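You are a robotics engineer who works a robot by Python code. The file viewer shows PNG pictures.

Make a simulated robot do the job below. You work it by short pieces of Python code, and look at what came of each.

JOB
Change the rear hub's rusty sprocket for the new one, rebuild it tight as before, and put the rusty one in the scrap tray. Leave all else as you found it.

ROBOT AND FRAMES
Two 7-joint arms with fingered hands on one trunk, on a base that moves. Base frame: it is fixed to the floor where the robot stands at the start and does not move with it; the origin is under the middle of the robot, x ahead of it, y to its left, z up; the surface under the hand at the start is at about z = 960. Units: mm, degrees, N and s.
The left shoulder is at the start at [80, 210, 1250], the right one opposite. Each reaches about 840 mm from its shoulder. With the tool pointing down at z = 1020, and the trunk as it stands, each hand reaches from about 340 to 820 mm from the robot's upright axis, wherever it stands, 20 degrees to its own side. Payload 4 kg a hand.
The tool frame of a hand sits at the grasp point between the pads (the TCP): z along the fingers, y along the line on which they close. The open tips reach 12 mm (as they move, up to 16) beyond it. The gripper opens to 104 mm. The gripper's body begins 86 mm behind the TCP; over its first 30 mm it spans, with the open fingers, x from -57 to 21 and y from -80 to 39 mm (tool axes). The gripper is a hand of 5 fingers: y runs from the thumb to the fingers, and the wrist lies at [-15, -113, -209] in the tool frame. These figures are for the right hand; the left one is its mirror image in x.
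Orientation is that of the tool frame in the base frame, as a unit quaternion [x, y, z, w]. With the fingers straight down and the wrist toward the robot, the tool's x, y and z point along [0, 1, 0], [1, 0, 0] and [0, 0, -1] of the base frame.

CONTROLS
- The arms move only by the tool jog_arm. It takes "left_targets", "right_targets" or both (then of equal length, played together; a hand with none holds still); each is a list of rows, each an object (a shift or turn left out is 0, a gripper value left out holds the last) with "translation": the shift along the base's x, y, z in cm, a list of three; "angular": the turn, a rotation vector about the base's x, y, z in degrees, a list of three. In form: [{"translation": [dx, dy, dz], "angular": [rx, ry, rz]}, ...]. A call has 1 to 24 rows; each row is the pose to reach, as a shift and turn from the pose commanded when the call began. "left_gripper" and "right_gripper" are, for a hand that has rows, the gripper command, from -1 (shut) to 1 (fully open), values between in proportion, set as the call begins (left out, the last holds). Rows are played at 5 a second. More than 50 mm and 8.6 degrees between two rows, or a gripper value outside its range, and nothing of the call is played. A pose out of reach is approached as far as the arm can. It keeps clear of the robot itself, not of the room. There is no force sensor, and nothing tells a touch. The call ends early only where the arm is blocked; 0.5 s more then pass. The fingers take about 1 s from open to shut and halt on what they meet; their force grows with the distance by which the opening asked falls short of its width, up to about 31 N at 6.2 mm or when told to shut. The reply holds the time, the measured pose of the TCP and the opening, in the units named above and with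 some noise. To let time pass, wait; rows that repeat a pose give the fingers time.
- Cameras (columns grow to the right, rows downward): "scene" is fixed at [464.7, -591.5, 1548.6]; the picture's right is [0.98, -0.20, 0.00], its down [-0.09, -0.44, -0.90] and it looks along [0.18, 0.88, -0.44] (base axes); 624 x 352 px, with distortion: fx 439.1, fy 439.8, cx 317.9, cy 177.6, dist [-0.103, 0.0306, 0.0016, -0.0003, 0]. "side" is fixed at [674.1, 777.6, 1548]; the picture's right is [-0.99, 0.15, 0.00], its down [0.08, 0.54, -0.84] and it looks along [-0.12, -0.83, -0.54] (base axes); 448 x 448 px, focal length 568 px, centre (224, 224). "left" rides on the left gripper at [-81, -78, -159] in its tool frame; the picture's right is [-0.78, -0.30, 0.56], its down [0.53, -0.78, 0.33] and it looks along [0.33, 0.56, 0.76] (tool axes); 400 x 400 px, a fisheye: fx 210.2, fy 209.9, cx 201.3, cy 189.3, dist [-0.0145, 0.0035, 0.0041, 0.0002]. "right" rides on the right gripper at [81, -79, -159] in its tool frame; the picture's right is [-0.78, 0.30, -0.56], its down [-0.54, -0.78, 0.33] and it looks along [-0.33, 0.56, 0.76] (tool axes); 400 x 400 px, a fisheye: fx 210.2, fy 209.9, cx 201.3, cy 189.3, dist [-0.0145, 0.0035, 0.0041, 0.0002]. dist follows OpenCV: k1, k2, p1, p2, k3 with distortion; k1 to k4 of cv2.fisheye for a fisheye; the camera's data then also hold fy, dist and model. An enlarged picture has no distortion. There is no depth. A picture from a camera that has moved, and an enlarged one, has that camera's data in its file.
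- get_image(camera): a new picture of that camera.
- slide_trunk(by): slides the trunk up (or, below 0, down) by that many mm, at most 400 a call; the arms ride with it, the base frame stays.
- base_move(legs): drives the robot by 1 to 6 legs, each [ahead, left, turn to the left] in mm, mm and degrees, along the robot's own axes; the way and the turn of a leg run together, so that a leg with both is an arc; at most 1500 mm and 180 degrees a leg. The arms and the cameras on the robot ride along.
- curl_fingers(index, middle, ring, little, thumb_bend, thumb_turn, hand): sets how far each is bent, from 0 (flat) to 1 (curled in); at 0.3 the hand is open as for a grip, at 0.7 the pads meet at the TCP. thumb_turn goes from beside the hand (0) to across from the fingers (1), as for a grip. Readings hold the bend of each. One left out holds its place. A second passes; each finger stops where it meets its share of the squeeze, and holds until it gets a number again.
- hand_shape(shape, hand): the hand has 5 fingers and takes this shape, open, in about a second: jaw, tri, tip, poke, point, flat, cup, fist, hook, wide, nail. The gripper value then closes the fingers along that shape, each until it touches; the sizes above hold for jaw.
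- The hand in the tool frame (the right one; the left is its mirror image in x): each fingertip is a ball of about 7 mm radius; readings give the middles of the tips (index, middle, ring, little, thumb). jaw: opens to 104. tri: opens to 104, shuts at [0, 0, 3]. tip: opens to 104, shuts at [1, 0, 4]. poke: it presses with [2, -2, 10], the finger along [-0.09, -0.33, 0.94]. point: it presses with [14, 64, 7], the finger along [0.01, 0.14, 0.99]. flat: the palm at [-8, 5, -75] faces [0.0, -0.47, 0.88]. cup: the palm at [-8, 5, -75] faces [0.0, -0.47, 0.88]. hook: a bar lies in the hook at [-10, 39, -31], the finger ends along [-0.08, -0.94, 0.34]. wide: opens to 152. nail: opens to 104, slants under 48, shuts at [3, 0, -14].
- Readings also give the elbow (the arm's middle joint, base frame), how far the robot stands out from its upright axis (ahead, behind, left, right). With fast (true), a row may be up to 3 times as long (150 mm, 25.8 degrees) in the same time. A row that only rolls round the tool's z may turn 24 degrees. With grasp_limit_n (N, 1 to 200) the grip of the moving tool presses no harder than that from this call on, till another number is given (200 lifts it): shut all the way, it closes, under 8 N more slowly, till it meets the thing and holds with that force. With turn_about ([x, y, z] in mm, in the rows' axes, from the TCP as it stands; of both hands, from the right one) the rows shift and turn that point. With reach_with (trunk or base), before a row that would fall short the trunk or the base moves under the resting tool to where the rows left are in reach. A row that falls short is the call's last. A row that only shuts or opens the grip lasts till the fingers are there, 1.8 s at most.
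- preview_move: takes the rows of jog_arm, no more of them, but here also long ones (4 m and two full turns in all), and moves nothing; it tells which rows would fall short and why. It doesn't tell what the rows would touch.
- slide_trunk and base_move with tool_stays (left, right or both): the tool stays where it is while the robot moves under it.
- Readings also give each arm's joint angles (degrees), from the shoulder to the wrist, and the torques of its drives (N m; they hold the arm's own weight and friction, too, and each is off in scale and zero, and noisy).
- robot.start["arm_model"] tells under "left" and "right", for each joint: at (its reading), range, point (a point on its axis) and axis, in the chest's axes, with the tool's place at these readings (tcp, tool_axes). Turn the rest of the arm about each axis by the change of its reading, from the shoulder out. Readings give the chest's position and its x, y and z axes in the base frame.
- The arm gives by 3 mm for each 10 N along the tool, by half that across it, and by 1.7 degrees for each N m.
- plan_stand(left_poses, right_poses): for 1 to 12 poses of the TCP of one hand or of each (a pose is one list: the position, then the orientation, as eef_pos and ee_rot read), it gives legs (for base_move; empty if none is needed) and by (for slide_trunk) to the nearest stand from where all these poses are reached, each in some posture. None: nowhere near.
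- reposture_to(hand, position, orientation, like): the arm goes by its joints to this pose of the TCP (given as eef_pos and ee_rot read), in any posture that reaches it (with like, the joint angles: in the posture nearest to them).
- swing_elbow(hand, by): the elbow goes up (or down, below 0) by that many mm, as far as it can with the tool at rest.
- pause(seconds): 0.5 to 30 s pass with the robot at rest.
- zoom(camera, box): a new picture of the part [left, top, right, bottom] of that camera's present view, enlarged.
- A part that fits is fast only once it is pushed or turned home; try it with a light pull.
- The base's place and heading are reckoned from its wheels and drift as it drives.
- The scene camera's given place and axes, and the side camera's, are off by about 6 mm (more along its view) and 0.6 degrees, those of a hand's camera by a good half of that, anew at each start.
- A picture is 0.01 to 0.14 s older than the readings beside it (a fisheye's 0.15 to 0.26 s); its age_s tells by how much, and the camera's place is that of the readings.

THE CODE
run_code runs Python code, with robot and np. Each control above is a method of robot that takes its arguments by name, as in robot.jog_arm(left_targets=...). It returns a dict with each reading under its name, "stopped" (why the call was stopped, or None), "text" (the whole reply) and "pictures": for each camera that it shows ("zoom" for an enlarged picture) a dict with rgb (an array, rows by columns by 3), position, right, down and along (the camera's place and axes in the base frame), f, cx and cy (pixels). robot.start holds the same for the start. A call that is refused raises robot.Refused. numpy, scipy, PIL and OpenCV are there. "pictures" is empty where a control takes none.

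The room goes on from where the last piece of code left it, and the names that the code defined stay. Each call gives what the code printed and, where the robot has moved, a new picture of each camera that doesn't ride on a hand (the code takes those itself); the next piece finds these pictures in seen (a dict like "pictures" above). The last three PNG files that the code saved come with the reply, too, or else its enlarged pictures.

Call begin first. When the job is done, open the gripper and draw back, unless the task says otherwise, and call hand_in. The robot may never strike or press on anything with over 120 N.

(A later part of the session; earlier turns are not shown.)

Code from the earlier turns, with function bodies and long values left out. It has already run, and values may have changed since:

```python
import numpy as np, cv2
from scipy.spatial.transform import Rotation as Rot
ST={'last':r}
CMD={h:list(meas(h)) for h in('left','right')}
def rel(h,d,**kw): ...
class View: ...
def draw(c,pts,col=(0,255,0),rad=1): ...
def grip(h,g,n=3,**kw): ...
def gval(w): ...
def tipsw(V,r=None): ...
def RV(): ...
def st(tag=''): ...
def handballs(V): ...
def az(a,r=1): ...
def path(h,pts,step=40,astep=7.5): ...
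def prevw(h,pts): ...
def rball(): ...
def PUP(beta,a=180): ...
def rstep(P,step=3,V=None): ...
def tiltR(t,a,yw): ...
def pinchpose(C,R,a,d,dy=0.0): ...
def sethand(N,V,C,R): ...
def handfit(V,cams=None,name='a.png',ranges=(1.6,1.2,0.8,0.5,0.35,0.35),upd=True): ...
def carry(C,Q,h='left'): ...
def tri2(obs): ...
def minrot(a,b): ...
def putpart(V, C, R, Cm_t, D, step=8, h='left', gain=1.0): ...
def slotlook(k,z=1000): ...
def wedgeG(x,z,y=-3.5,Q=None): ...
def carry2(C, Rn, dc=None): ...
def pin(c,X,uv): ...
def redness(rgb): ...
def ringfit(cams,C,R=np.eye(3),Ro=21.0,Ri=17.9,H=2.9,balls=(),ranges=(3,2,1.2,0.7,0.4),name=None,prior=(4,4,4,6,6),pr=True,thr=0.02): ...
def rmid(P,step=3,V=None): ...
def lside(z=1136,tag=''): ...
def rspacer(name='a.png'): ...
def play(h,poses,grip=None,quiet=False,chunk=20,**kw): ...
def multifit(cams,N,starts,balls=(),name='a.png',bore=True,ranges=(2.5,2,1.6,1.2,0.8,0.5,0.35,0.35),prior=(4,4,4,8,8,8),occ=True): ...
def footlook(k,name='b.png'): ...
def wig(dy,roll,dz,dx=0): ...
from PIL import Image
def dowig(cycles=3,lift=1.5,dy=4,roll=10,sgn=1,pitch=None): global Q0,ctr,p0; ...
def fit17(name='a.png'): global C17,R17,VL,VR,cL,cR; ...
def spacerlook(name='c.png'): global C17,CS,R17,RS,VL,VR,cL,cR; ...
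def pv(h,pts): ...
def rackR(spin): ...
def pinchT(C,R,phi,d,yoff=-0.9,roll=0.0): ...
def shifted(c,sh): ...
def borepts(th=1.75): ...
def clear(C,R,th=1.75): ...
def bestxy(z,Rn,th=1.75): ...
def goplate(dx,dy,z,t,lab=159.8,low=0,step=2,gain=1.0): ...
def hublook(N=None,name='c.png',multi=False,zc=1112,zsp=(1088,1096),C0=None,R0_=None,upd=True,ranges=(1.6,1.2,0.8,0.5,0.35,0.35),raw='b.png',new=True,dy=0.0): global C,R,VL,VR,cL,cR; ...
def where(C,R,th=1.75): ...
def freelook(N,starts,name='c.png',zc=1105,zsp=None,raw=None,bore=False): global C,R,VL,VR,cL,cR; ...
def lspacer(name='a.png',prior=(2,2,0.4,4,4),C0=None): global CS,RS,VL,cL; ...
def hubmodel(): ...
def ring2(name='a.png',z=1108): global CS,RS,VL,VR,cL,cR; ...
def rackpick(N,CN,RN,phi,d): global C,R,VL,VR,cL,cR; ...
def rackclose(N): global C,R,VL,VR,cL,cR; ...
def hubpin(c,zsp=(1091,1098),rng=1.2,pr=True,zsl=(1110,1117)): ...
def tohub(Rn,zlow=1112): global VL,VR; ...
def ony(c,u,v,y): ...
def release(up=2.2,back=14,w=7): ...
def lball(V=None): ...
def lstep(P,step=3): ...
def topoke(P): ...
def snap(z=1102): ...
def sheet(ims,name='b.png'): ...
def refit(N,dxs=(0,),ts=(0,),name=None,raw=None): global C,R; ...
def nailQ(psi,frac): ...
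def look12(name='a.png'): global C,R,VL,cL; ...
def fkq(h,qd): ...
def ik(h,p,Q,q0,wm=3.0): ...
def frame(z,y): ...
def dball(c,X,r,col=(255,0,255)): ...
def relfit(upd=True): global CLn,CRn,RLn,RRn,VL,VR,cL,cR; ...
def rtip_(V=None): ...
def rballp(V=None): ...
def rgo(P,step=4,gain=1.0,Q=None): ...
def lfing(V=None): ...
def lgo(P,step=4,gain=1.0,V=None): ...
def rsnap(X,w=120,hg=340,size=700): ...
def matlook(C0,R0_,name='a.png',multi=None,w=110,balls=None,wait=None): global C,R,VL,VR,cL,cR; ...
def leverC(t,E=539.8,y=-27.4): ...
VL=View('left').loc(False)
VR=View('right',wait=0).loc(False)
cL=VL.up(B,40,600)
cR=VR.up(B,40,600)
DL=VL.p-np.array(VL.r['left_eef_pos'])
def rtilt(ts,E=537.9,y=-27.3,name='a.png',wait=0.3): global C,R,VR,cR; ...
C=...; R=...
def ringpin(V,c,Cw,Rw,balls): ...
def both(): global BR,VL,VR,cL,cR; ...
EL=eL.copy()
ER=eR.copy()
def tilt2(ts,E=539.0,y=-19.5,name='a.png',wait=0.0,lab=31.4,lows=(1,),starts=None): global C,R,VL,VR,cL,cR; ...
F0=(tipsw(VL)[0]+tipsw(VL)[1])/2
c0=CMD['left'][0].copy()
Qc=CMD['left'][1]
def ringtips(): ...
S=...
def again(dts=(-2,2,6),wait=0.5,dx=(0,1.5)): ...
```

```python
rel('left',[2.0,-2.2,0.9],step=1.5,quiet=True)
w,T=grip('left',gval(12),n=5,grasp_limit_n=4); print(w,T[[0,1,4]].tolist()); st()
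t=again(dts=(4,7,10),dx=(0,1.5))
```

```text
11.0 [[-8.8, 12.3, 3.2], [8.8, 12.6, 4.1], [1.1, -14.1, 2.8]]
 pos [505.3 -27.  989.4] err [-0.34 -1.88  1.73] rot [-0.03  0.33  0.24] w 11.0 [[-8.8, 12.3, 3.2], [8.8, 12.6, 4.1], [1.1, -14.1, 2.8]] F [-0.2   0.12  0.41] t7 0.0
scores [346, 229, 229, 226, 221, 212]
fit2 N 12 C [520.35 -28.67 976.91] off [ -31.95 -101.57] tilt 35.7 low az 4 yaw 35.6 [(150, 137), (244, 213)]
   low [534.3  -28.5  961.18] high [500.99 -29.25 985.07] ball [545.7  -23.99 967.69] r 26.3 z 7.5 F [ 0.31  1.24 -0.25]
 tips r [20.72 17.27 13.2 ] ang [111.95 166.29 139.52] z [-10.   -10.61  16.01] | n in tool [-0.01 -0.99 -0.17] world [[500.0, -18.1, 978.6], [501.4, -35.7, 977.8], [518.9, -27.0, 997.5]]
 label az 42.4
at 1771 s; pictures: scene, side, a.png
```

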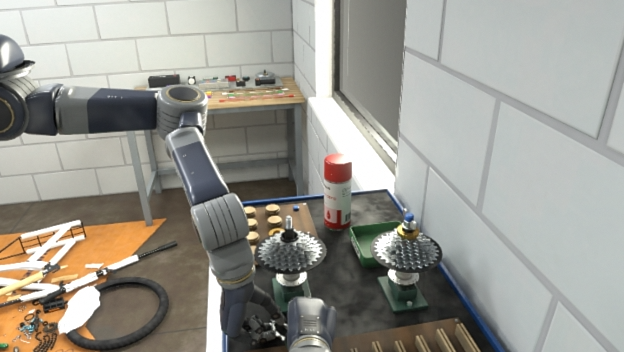

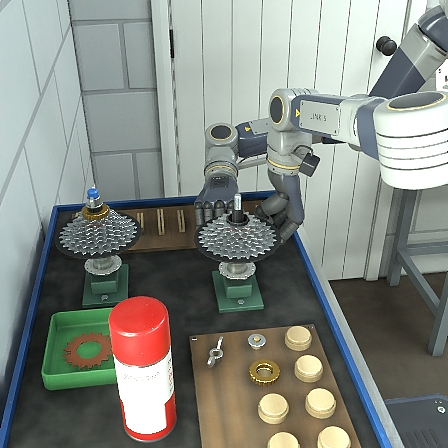

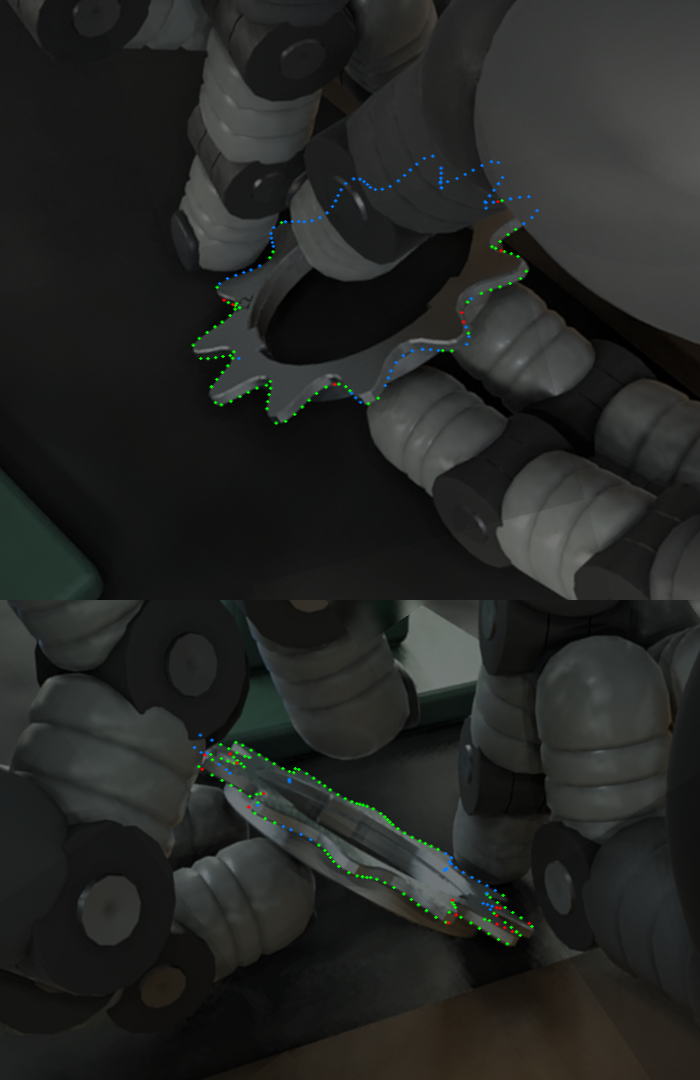

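```python
def overlay(name='b.png',w=56,sz=700,off=None):
    T=tipsw(VL)[[0,1,4]]+(0 if off is None else off); X=T.mean(0)*0.7+C*0.3; out=[]
    for V in (VL,VR):
        c=V.up(X,w,sz); c['rgb']=np.clip(c['rgb'].astype(float)*1.6,0,255).astype(np.uint8)
        for X_,r_ in zip(T,(6.7,6.9,7.6)): dball(c,X_,r_)
        a=np.radians(np.arange(0,360,3)); U=np.c_[np.cos(a),np.sin(a),0*a]
        draw(c,C+(U*20.5+[0,0,-4.65])@R.T,(0,255,0)); draw(c,C+(U*17.75)@R.T,(255,255,0)); out.append(c)
    Image.fromarray(np.hstack([c['rgb'] for c in out])).save(name); return out
o1,o2=overlay()
```

```text
at 1771 s; pictures: b.png
```

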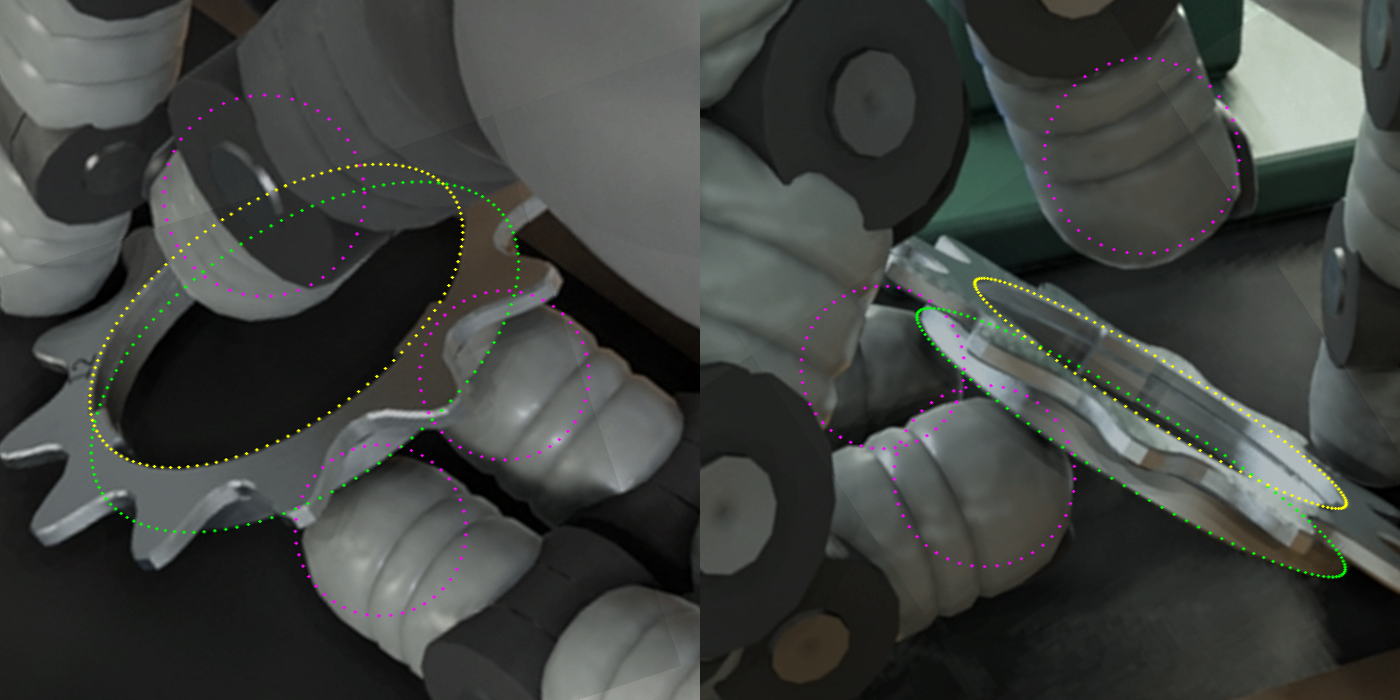

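```python
LOFF=np.array([-0.1,0,-0.9])
def lpivot(d,Qn,step=1.5,astep=2.0):
    p,Qc=CMD['left']; T=np.array(ST['last']['left_fingertips']); F=(T[0]+T[1])/2
    play('left',path('left',[(p+Qc@F+np.array(d,float)-Qn@F,Qn)],step=step,astep=astep),quiet=True)
rel('right',[0.8,-3,0],quiet=True)
lpivot([-0.6,-6,0.6],PUP(39,181.5))
def ringtips():
    Tw=tipsw(VL)[[0,1,4]]+LOFF; T=(Tw-C)@R; m=(T[0]+T[1])[:2]/2; u=(T[1]-T[0])[:2]; u/=np.linalg.norm(u); lat=m@u; d=np.sqrt(m@m-lat**2); e=(m-lat*u)/d
    yt=R.T@VL.R[:,1]; th=T[2]+yt*(7.4-T[2,2])/yt[2]
    print(' tips r',np.hypot(T[:,0],T[:,1]),'ang',np.degrees(np.arctan2(T[:,1],T[:,0])),'z',T[:,2],'d %.1f lat %.1f'%(d,lat),'thumb lands d %.1f ang %.0f'%(th[:2]@e,np.degrees(np.arctan2(th[1],th[0]))),'| n in tool',VL.R.T@R[:,2])
t0=np.degrees(np.arccos(R[2,2])); S=[(C+[dx,dy,0.3],tiltR(t0+dt,2.5,35.6+dl)) for dx in (-0.7,0.5) for dy,dl in ((-3.5,9),(-5,4),(-2,6)) for dt in (0,2)]
t=tilt2([t0],E=534,y=-32,starts=S,wait=0.5); ringtips(); o1,o2=overlay(off=LOFF)
```

```text
scores [351, 350, 349, 349, 349, 348, 348, 347, 347, 347, 275, 254]
fit2 N 12 C [521.69 -32.02 975.51] off [ -30.61 -104.92] tilt 34.7 low az 4 yaw 41.9 [(146, 140), (252, 209)]
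   low [535.88 -31.32 960.01] high [502.23 -33.09 983.37] ball [546.01 -25.83 967.45] r 25.3 z 7.5 F [-1.03  2.63 -0.1 ]
 tips r [20.62 19.99 17.21] ang [114.18 165.53 145.54] z [-10.39 -11.23  15.69] d 18.3 lat -0.7 thumb lands d 17.8 ang 145 | n in tool [-0.03 -1.   -0.08]
at 1773 s; pictures: scene, side, a.png, b.png
```

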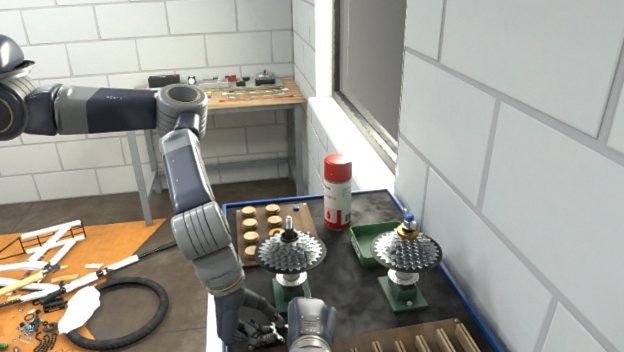

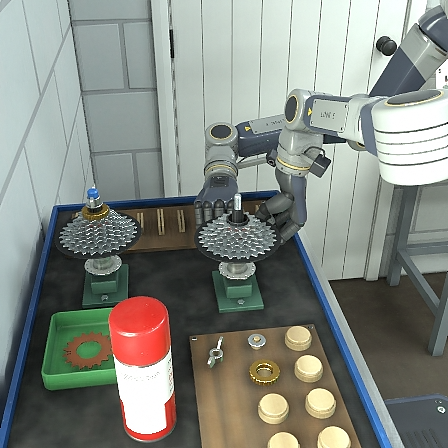

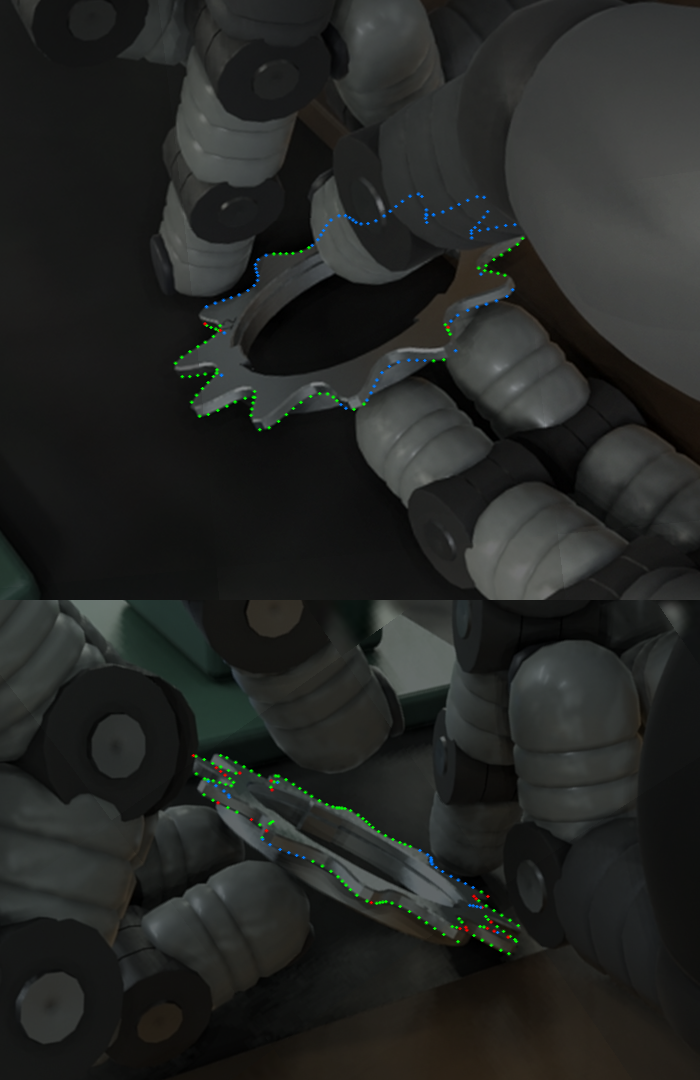

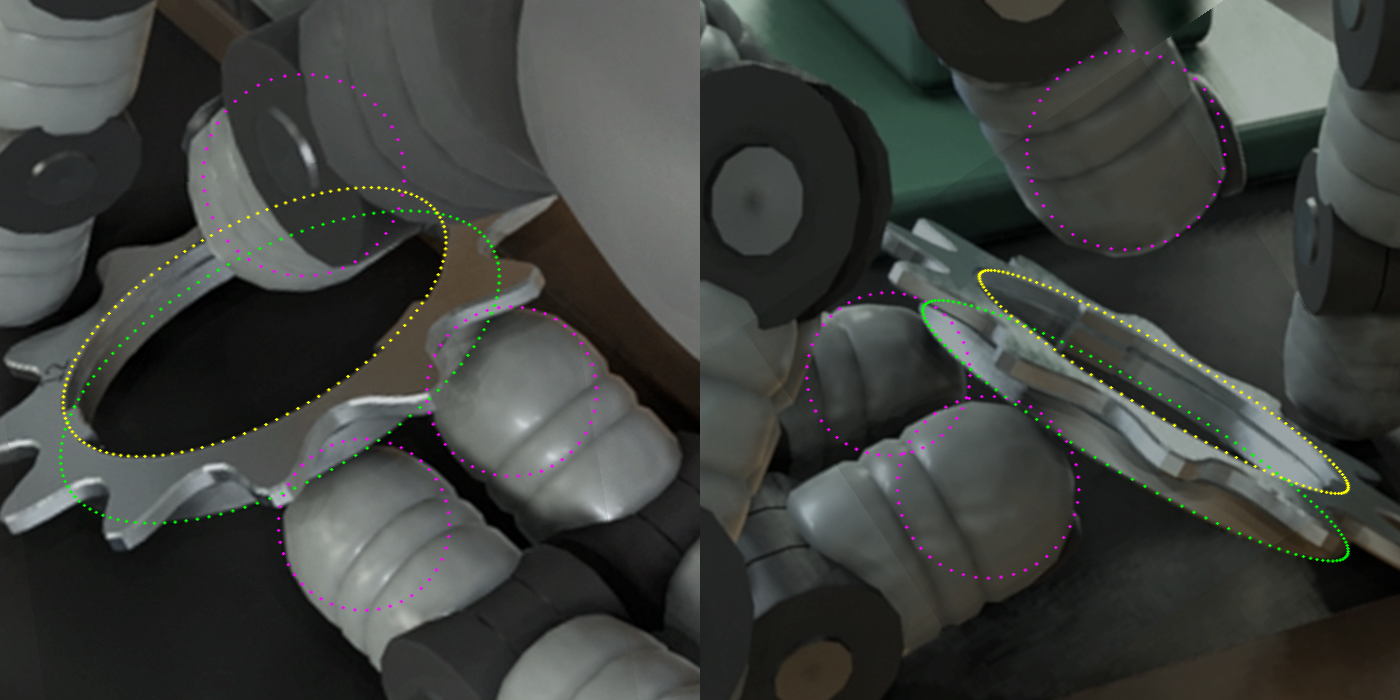

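```python
rel('left',[1.2,-0.3,0.0],quiet=True)
w,T=grip('left',-1,n=4,grasp_limit_n=10); print(w,T[[0,1,4]].tolist()); st()
t=again(dts=(2,5,8),dx=(-0.7,0.7),wait=0); o1,o2=overlay(off=LOFF)
```

```text
0.0 [[-9.3, 5.7, 4.3], [8.6, 4.8, 1.9], [-1.2, -1.8, 1.1]]
 pos [505.7 -34.2 988.1] err [ 0.68 -2.58 -0.76] rot [0.06 0.15 0.06] w 0.0 [[-9.3, 5.7, 4.3], [8.6, 4.8, 1.9], [-1.2, -1.8, 1.1]] F [-0.33  0.11 -0.14] t7 -0.02
scores [41, 39, 35, 35, 33, 31]
fit2 N 12 C [526.55 -31.54 971.44] off [ -25.75 -104.44] tilt 29.4 low az 1 yaw 51.6 [(12, 8), (48, 37)]
   low [542.1  -30.66 957.32] high [506.43 -32.54 977.45] ball [545.6  -25.7  967.87] r 19.2 z 6.3 F [-1.44  3.91 -0.49]
 tips r [23.68 26.52 24.22] ang [109.37 151.01 129.31] z [-1.18  0.13  6.76] d 23.1 lat 3.9 thumb lands d 23.9 ang 129 | n in tool [ 0.   -0.99 -0.17]
 label az 56.6
at 1775 s; pictures: scene, side, a.png, b.png
```

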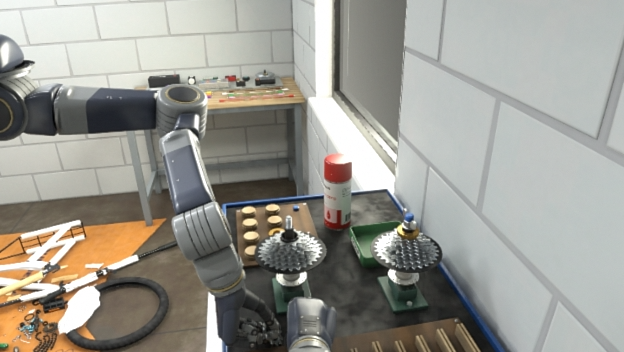

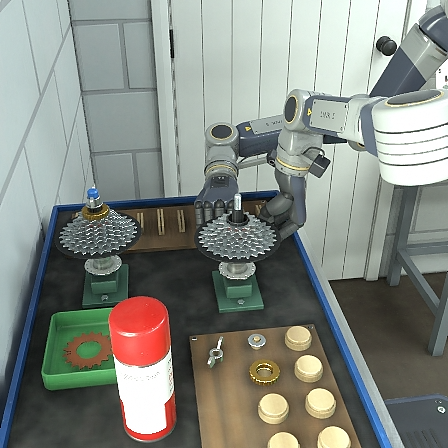

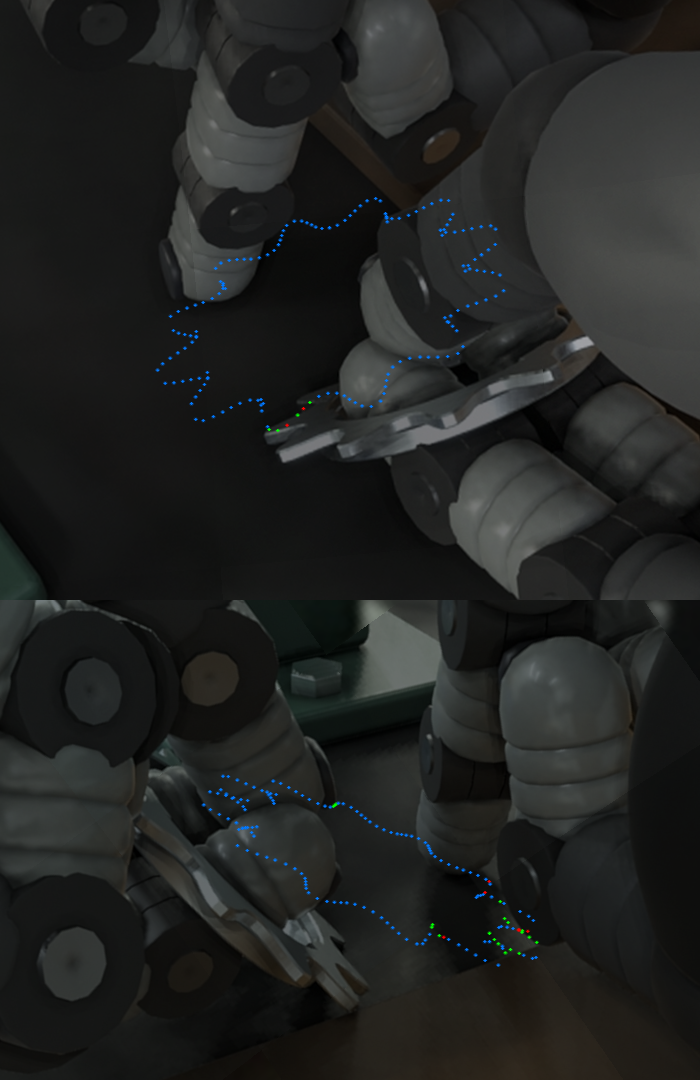

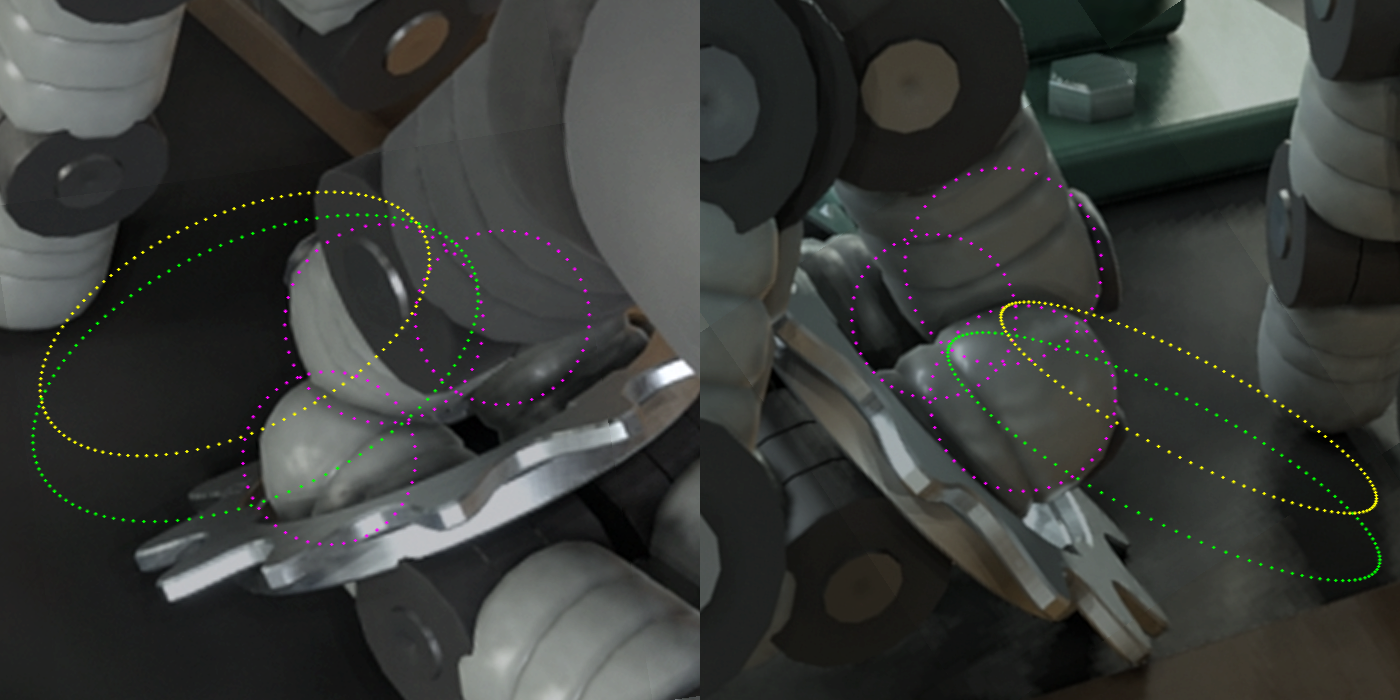

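```python
print(tipsw(VL)[[0,1,4]]+LOFF)
X0=np.array([499,-34,980.]); c1=VL.up(X0,80,700); c2=VR.up(X0,80,700)
for c in (c1,c2): c['rgb']=np.clip(c['rgb'].astype(float)*1.5,0,255).astype(np.uint8)
Image.fromarray(np.hstack([c1['rgb'],c2['rgb']])).save('b.png')
```

```text
[[506.31 -24.24 981.39]
 [505.51 -42.17 983.59]
 [508.79 -32.28 989.22]]
at 1775 s; pictures: b.png
```

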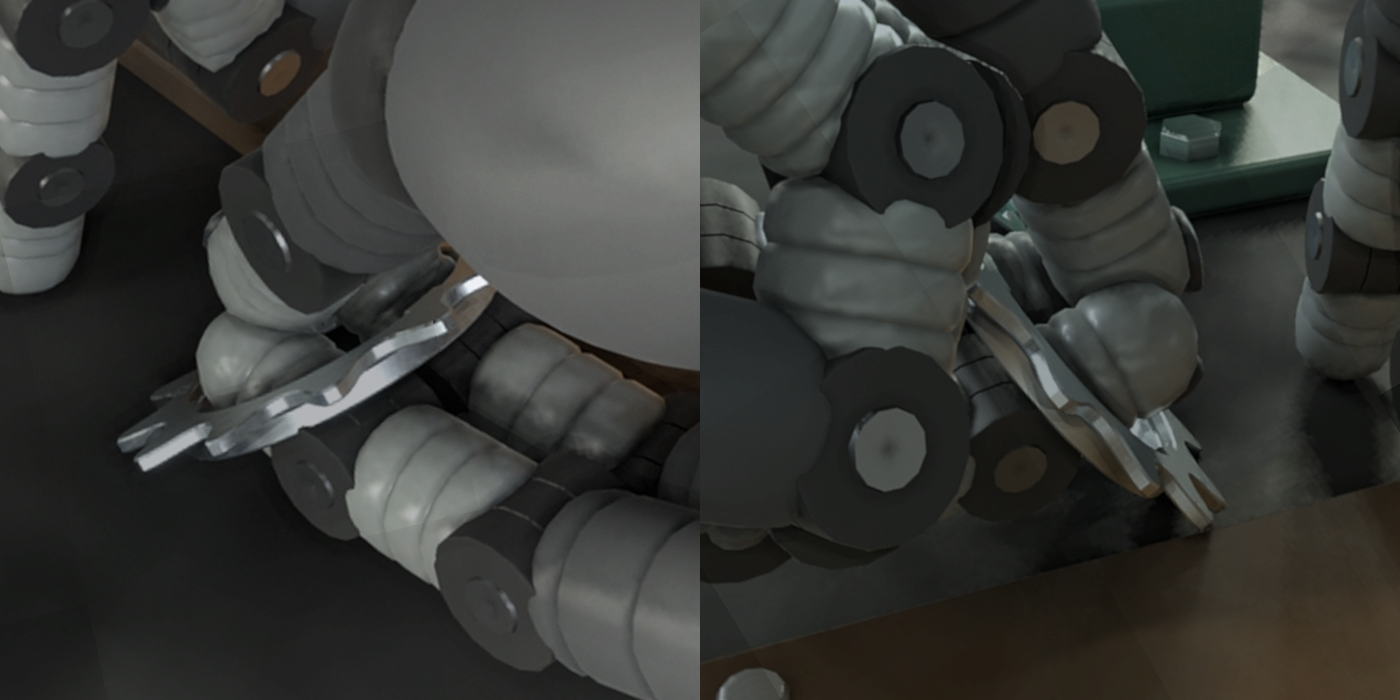

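```python
w,T=grip('left',gval(8),n=3,grasp_limit_n=4); print(w,T[[0,1,4]].tolist())
lpivot([0,0,0],PUP(46,181.5),astep=2.5)
w,T=grip('left',gval(18),n=5,grasp_limit_n=4); print(w,T[[0,1,4]].tolist()); st()
def raw2(X0,w=90,name='b.png',wait=0.5):
    global VL,VR
    VL=View('left',wait=wait); VR=View('right',wait=0).loc(False); VL.p=VL.p+DL+EL; VR.p=VR.p+ER
    c1=VL.up(X0,w,700); c2=VR.up(X0,w,700)
    Image.fromarray(np.hstack([np.clip(c['rgb'].astype(float)*1.5,0,255).astype(np.uint8) for c in (c1,c2)])).save(name); print(tipsw(VL)[[0,1,4]]+LOFF); return c1,c2
c1,c2=raw2([503,-34,976])
```

```text
6.9 [[-7.0, 11.6, 4.0], [9.3, 10.6, 3.4], [-0.3, -12.5, 3.5]]
17.2 [[-7.6, 16.8, 3.7], [8.9, 16.0, 3.9], [0.6, -17.5, 3.5]]
 pos [506.2 -35.8 990.6] err [-0.12 -4.22  2.33] rot [-0.16  0.15  0.18] w 17.2 [[-7.6, 16.8, 3.7], [8.9, 16.0, 3.9], [0.6, -17.5, 3.5]] F [ 0.01  0.21 -0.42] t7 -0.05
[[497.82 -26.79 974.61]
 [499.   -43.26 975.04]
 [522.61 -34.27 998.55]]
at 1779 s; pictures: scene, side, b.png
```

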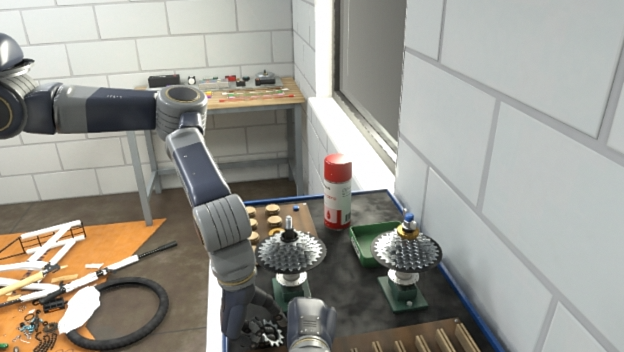

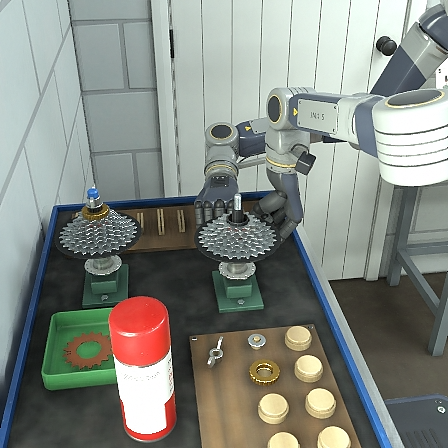

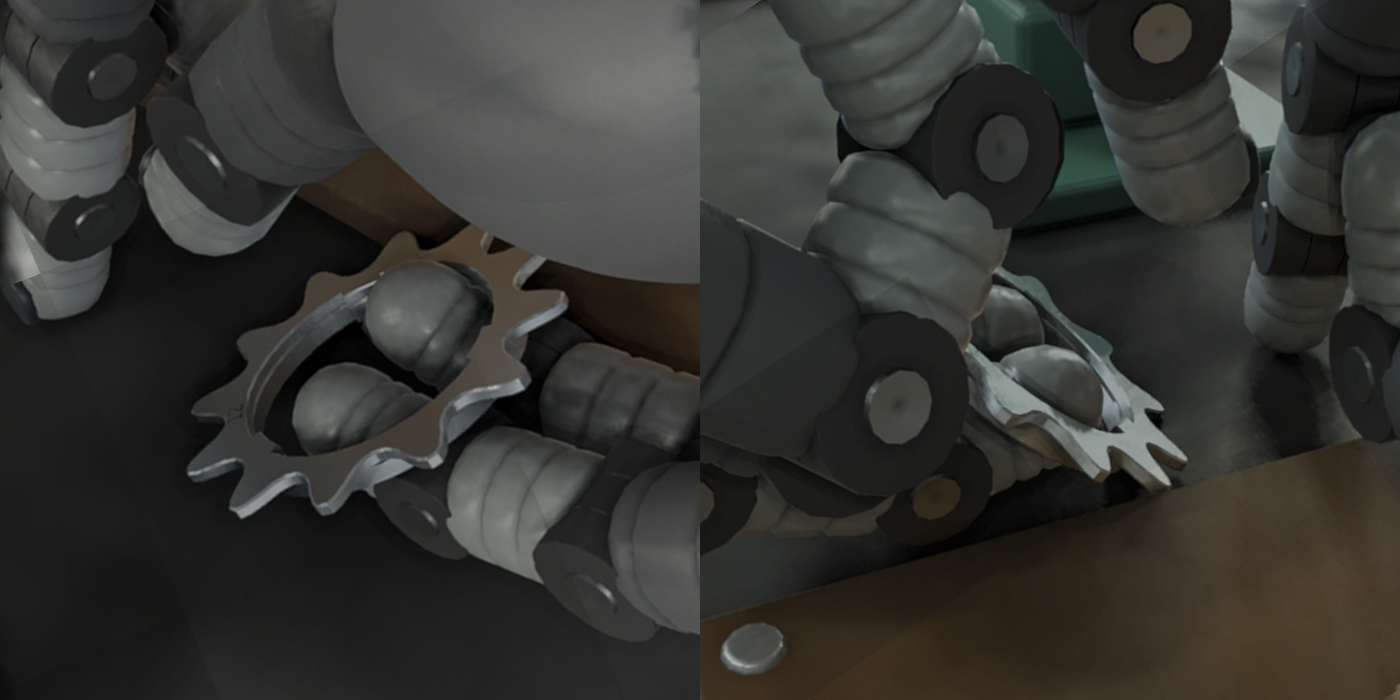

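```python
rel('right',[10,0,15],step=6,quiet=True); rel('right',[28,0,10],step=10,quiet=True)
t=pv('left',[(CMD['left'][0]+[8,6,0],PUP(62,181.5))]); print(t)
lpivot([10,8,-2.0],PUP(61,181.5),step=2,astep=2.5); st()
c1,c2=raw2([508,-28,974],name='a.png')
rel('left',[-8,0,-1.0],step=1.5,quiet=True); st()
c1,c2=raw2([508,-28,974],name='b.png')
```

```text
every row is in reach
 pos [520.5 -25.8 984.3] err [ 0.83 -2.3   0.88] rot [-0.33  0.26  0.09] w 17.2 [[-7.6, 16.8, 3.7], [8.9, 16.0, 3.9], [0.6, -17.5, 3.5]] F [ 1.46  0.32 -1.66] t7 -0.05
[[508.32 -18.26 972.09]
 [509.57 -34.73 972.36]
 [538.49 -25.58 988.83]]
 pos [513.2 -26.1 983. ] err [ 1.53 -2.6   0.58] rot [-0.33  0.26  0.09] w 17.2 [[-7.6, 16.8, 3.7], [8.9, 16.0, 3.9], [0.6, -17.5, 3.5]] F [ 1.12 -0.27 -2.37] t7 0.02
[[500.76 -18.07 971.05]
 [502.01 -34.54 971.33]
 [530.93 -25.37 987.79]]
at 1786 s; pictures: scene, side, a.png, b.png
```

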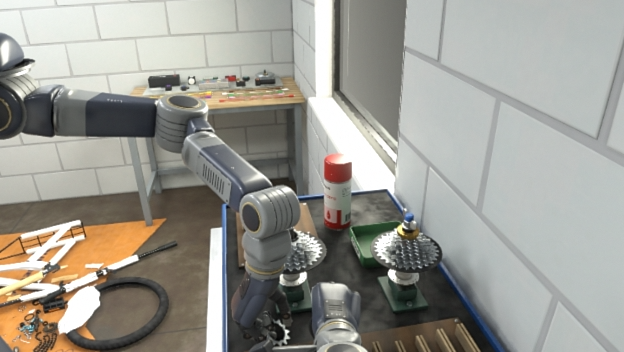

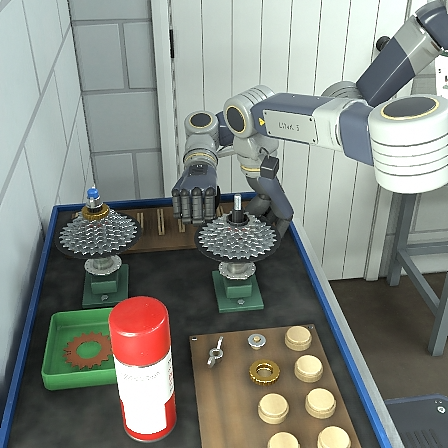

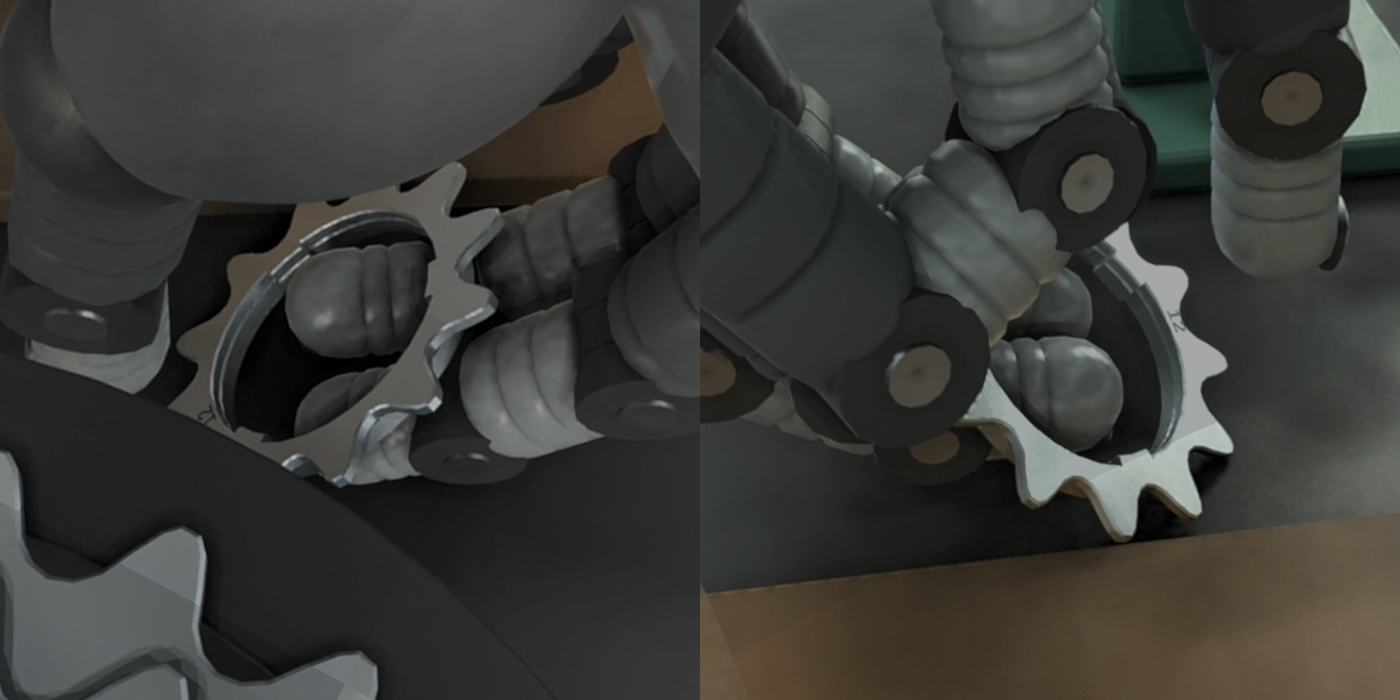

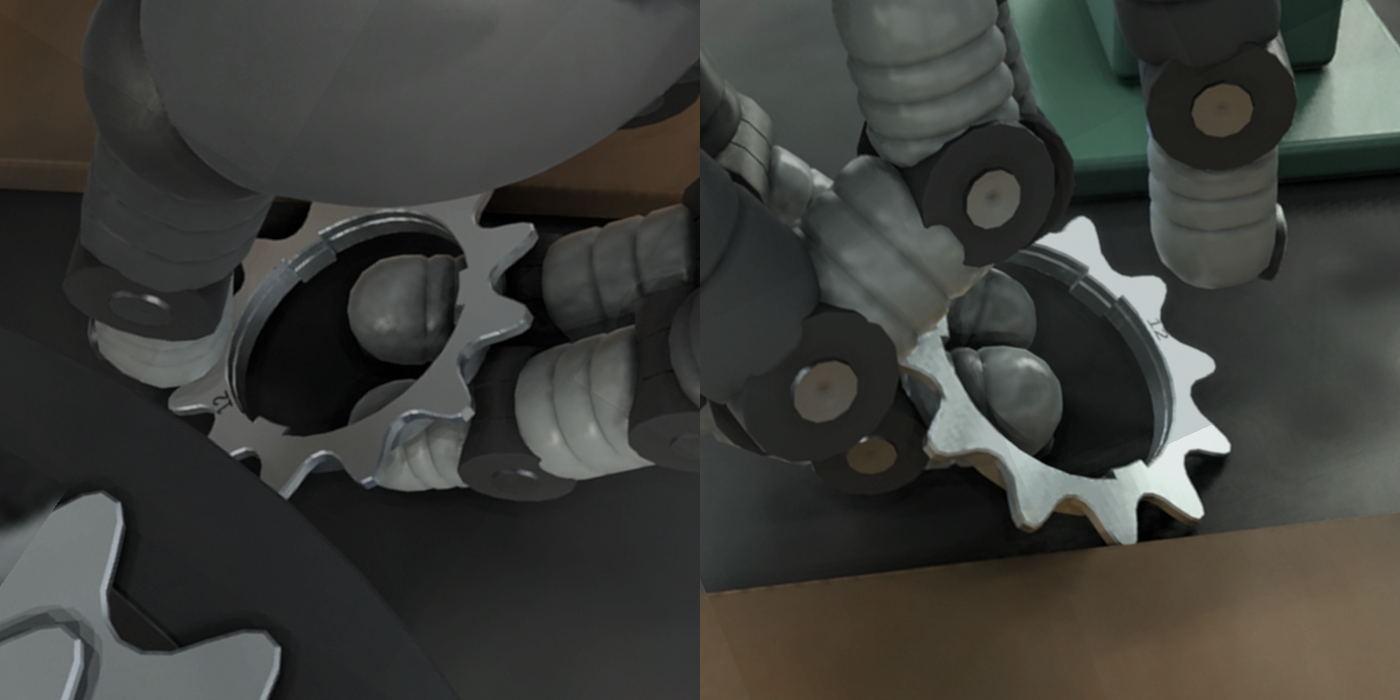

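```python
def fitnow(starts,X0,name='a.png',new=True,wait=0.5,w=100):
    global VL,VR,cL,cR,C,R
    if new:
        VL=View('left',wait=wait); VR=View('right',wait=0).loc(False); VL.p=VL.p+DL+EL; VR.p=VR.p+ER
    cL=VL.up(X0,w,700,hgt=560); cR=VR.up(X0,w,700,hgt=560); TR=tipsw(VR); TL=tipsw(VL)
    BR=[(TR[0],9),(TR[4],12),(TR[0]+VR.R@[0,5,-15],11)]+handballs(VL)+[(VL.p+VL.R@np.array(p_),r_) for p_,r_ in (((25,12,-32),12),((25,-2,-38),11),((38,14,-45),12),((25,25,-45),12),((38,25,-55),12))]
    C,R=multifit([cL,cR],12,starts,balls=BR,bore=False,name=name,prior=(2,2,2,8,8,6))
    X=C+np.array([[r_*np.cos(a),r_*np.sin(a),z_] for a in np.radians(np.arange(0,360,5)) for r_,z_ in ((20.5,-4.65),(25.1,-1.75))])@R.T
    print('   low',X[X[:,2].argmin()],'fingers',(TL[0]+TL[1])/2+LOFF); ringtips()
def rimC(t,lo,P): Rr=tiltR(t,lo,0); return np.array(P)-Rr@np.r_[25.1*az(lo)[:2],-1.75]
rel('left',[-5,0,0],step=1.5,quiet=True)
S=[(rimC(t,lo,[x,y,960.2]),tiltR(t,lo,lb)) for t in (28,32) for lo in (0,8) for x,y in ((528,-27),(531,-27),(529.5,-30)) for lb in (42,52)]
fitnow(S,np.array([508,-28,974.]))
```

```text
scores [168, 167, 159, 155, 155, 149, 146, 141, 133, 131, 127, 126, 124, 124, 123, 121, 120, 118, 117, 117, 117, 116, 111, 108]
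fit2 N 12 C [508.86 -31.42 976.11] off [ -43.44 -104.32] tilt 36.2 low az -1 yaw 53.6 [(126, 90), (118, 86)]
   low [528.09 -31.12 959.89] fingers [496.87 -26.7  971.4 ]
 tips r [14.78  7.42  9.22] ang [ 64.03 153.54 -16.44] z [-11.49 -10.37  19.9 ] d 6.7 lat -5.0 thumb lands d -1.6 ang 21 | n in tool [ 0.03 -0.91 -0.42]
at 1788 s; pictures: scene, side, a.png
```

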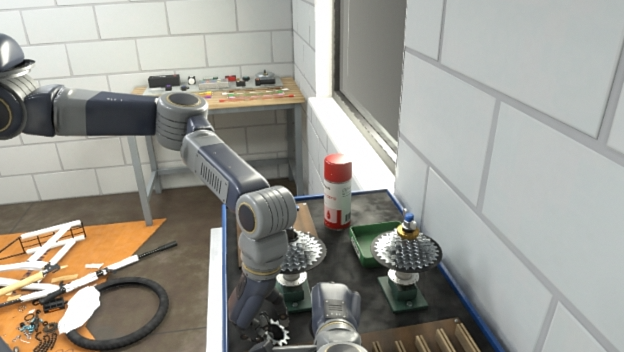

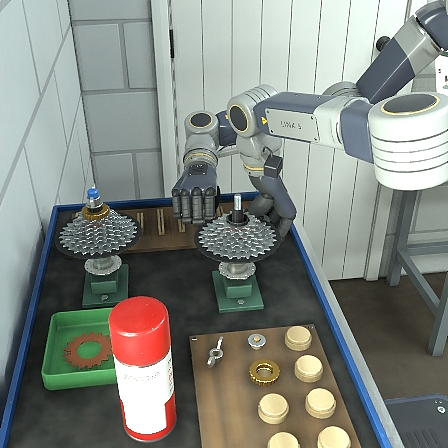

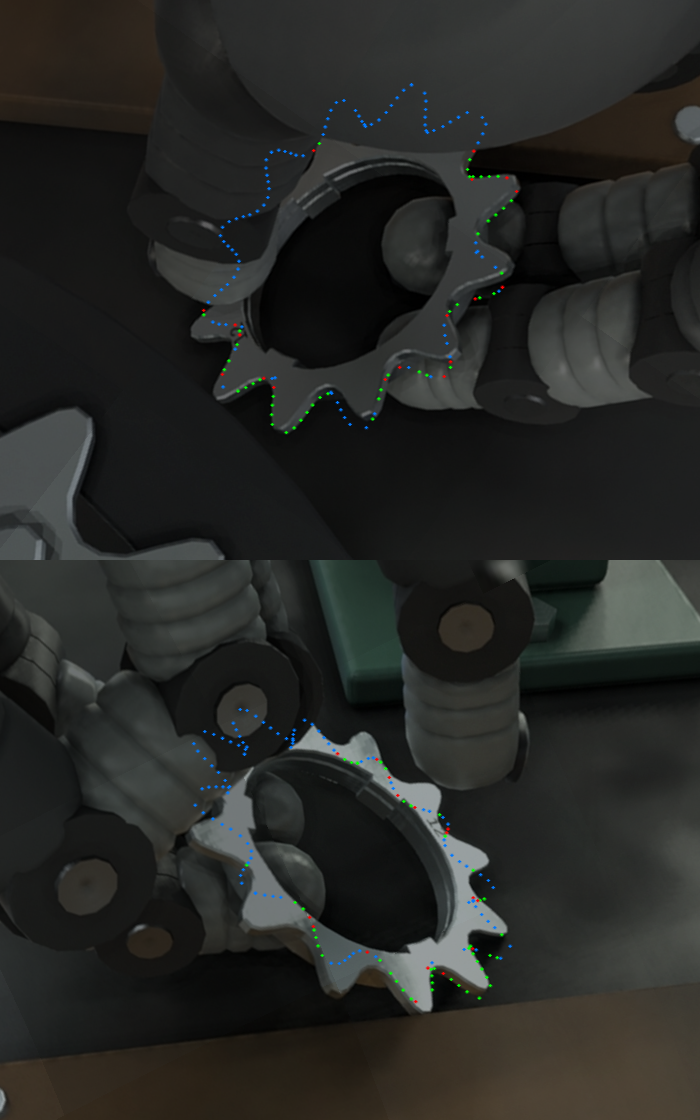

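```python
def occl():
    TR=tipsw(VR); return [(TR[0],9),(TR[4],12),(TR[0]+VR.R@[0,5,-15],11)]+handballs(VL)+[(VL.p+VL.R@np.array(p_),r_) for p_,r_ in (((25,12,-32),12),((25,-2,-38),11),((38,14,-45),12),((25,25,-45),12),((38,25,-55),12))]
S=[(rimC(t,lo,[x,y,960.2]),tiltR(t,lo,lb)) for t in (29,33) for lo in (-8,2) for x,y in ((527.5,-31),(529,-33),(527,-35)) for lb in (50,56)]
C1,R1=multifit([cL],12,S,balls=occl(),bore=False,name='a.png',prior=(2,2,2,8,8,6))
C2,R2=multifit([cR],12,S,balls=occl(),bore=False,name='b.png',prior=(2,2,2,8,8,6)); print(len(VR.obs))
```

```text
scores [188, 187, 186, 186, 185, 176, 129, 117, 111, 106, 100, 100, 99, 98, 91, 91, 89, 87, 80, 79, 70, 70, 70, 57]
fit2 N 12 C [508.97 -30.38 976.2 ] off [ -43.33 -103.28] tilt 33.3 low az -16 yaw 59.0 [(201, 190)]
scores [164, 162, 116, 112, 110, 107, 102, 101, 97, 91, 85, 85, 84, 84, 83, 79, 77, 74, 71, 67, 66, 64, 64, 62]
fit2 N 12 C [508.56 -29.92 974.94] off [ -43.74 -102.82] tilt 34.1 low az -14 yaw 59.3 [(198, 152)]
1
at 1788 s; pictures: a.png, b.png
```

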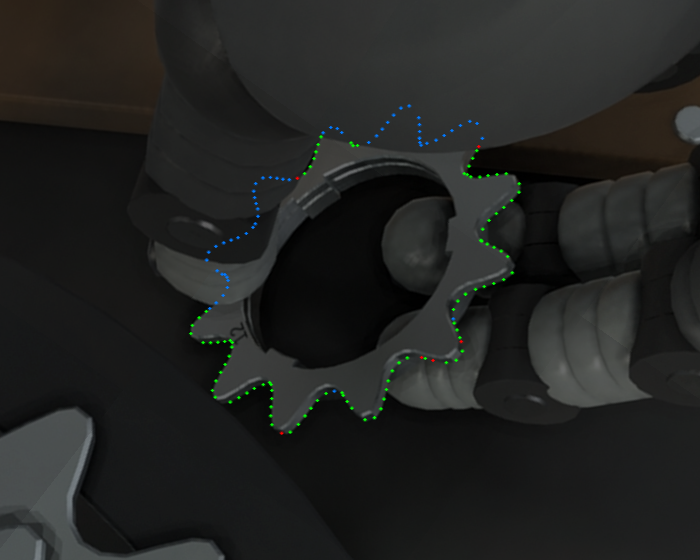

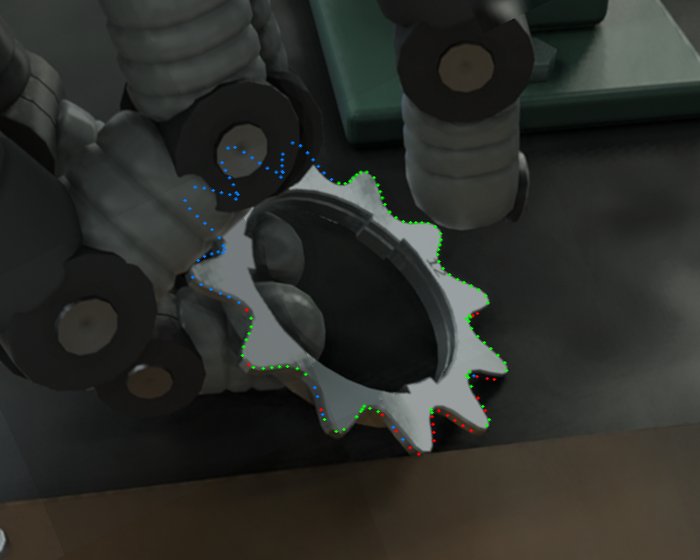

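```python
fitnow([((C1+C2)/2,R1)],np.array([508,-30,974.]),new=False)
def refit(dts=(-3,0,3),dxy=((0,0),(0,-2),(0,2),(-2,0)),dl=(-4,0,4),dlo=(0,),wait=0.5,shift=(0,0,0)):
    t0=np.degrees(np.arccos(R[2,2])); lo=np.degrees(np.arctan2(R[1,2],R[0,2])); lb=np.degrees(np.arctan2(*((tiltR(t0,lo,0).T@R)[1::-1,0])))
    P=C+tiltR(t0,lo,0)@np.r_[25.1*az(lo)[:2],-1.75]+shift; S=[]
    for dt in dts:
        for a,b in dxy:
            for l in dl:
                for o in dlo:
                    Cn=rimC(t0+dt,lo,P+[a,b,0]); S.append((Cn,tiltR(t0+dt,lo+o,lb+l)))
    fitnow(S,C+shift,wait=wait); print(' yaw %.1f'%np.degrees(np.arctan2(*((tiltR(np.degrees(np.arccos(R[2,2])),np.degrees(np.arctan2(R[1,2],R[0,2])),0).T@R)[1::-1,0]))))
lpivot([-5,-2.5,0.3],PUP(56,181.5),step=1.2,astep=1.5)
refit(dts=(-6,-3),dlo=(0,8),dl=(0,4),dxy=((0,0),(0,-2),(-2,-1)))
```

```text
scores [261]
fit2 N 12 C [508.73 -30.67 975.54] off [ -43.57 -103.57] tilt 34.6 low az -16 yaw 58.3 [(194, 143), (180, 127)]
   low [527.76 -35.61 959.84] fingers [496.87 -26.7  971.4 ]
 tips r [13.16  9.15 11.14] ang [ 64.74 155.7  -17.46] z [-12.24  -8.78  19.17] d 7.5 lat -2.8 thumb lands d -1.9 ang 12 | n in tool [ 0.17 -0.87 -0.46]
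scores [315, 315, 314, 313, 313, 312, 312, 309, 308, 307, 307, 306, 305, 304, 301, 300, 300, 298, 295, 295, 292, 289, 243, 165]
fit2 N 12 C [506.08 -31.28 975.72] off [ -46.22 -104.18] tilt 33.5 low az -7 yaw 62.1 [(204, 164), (199, 145)]
   low [525.94 -33.26 960.4 ] fingers [491.45 -29.15 972.08]
 tips r [14.32 11.93  5.13] ang [ 72.85 149.54  -6.66] z [-12.23 -10.17  20.01] d 10.1 lat -1.9 thumb lands d 2.5 ang 65 | n in tool [ 0.09 -0.92 -0.39]
 yaw 64.0
at 1790 s; pictures: scene, side, a.png
```

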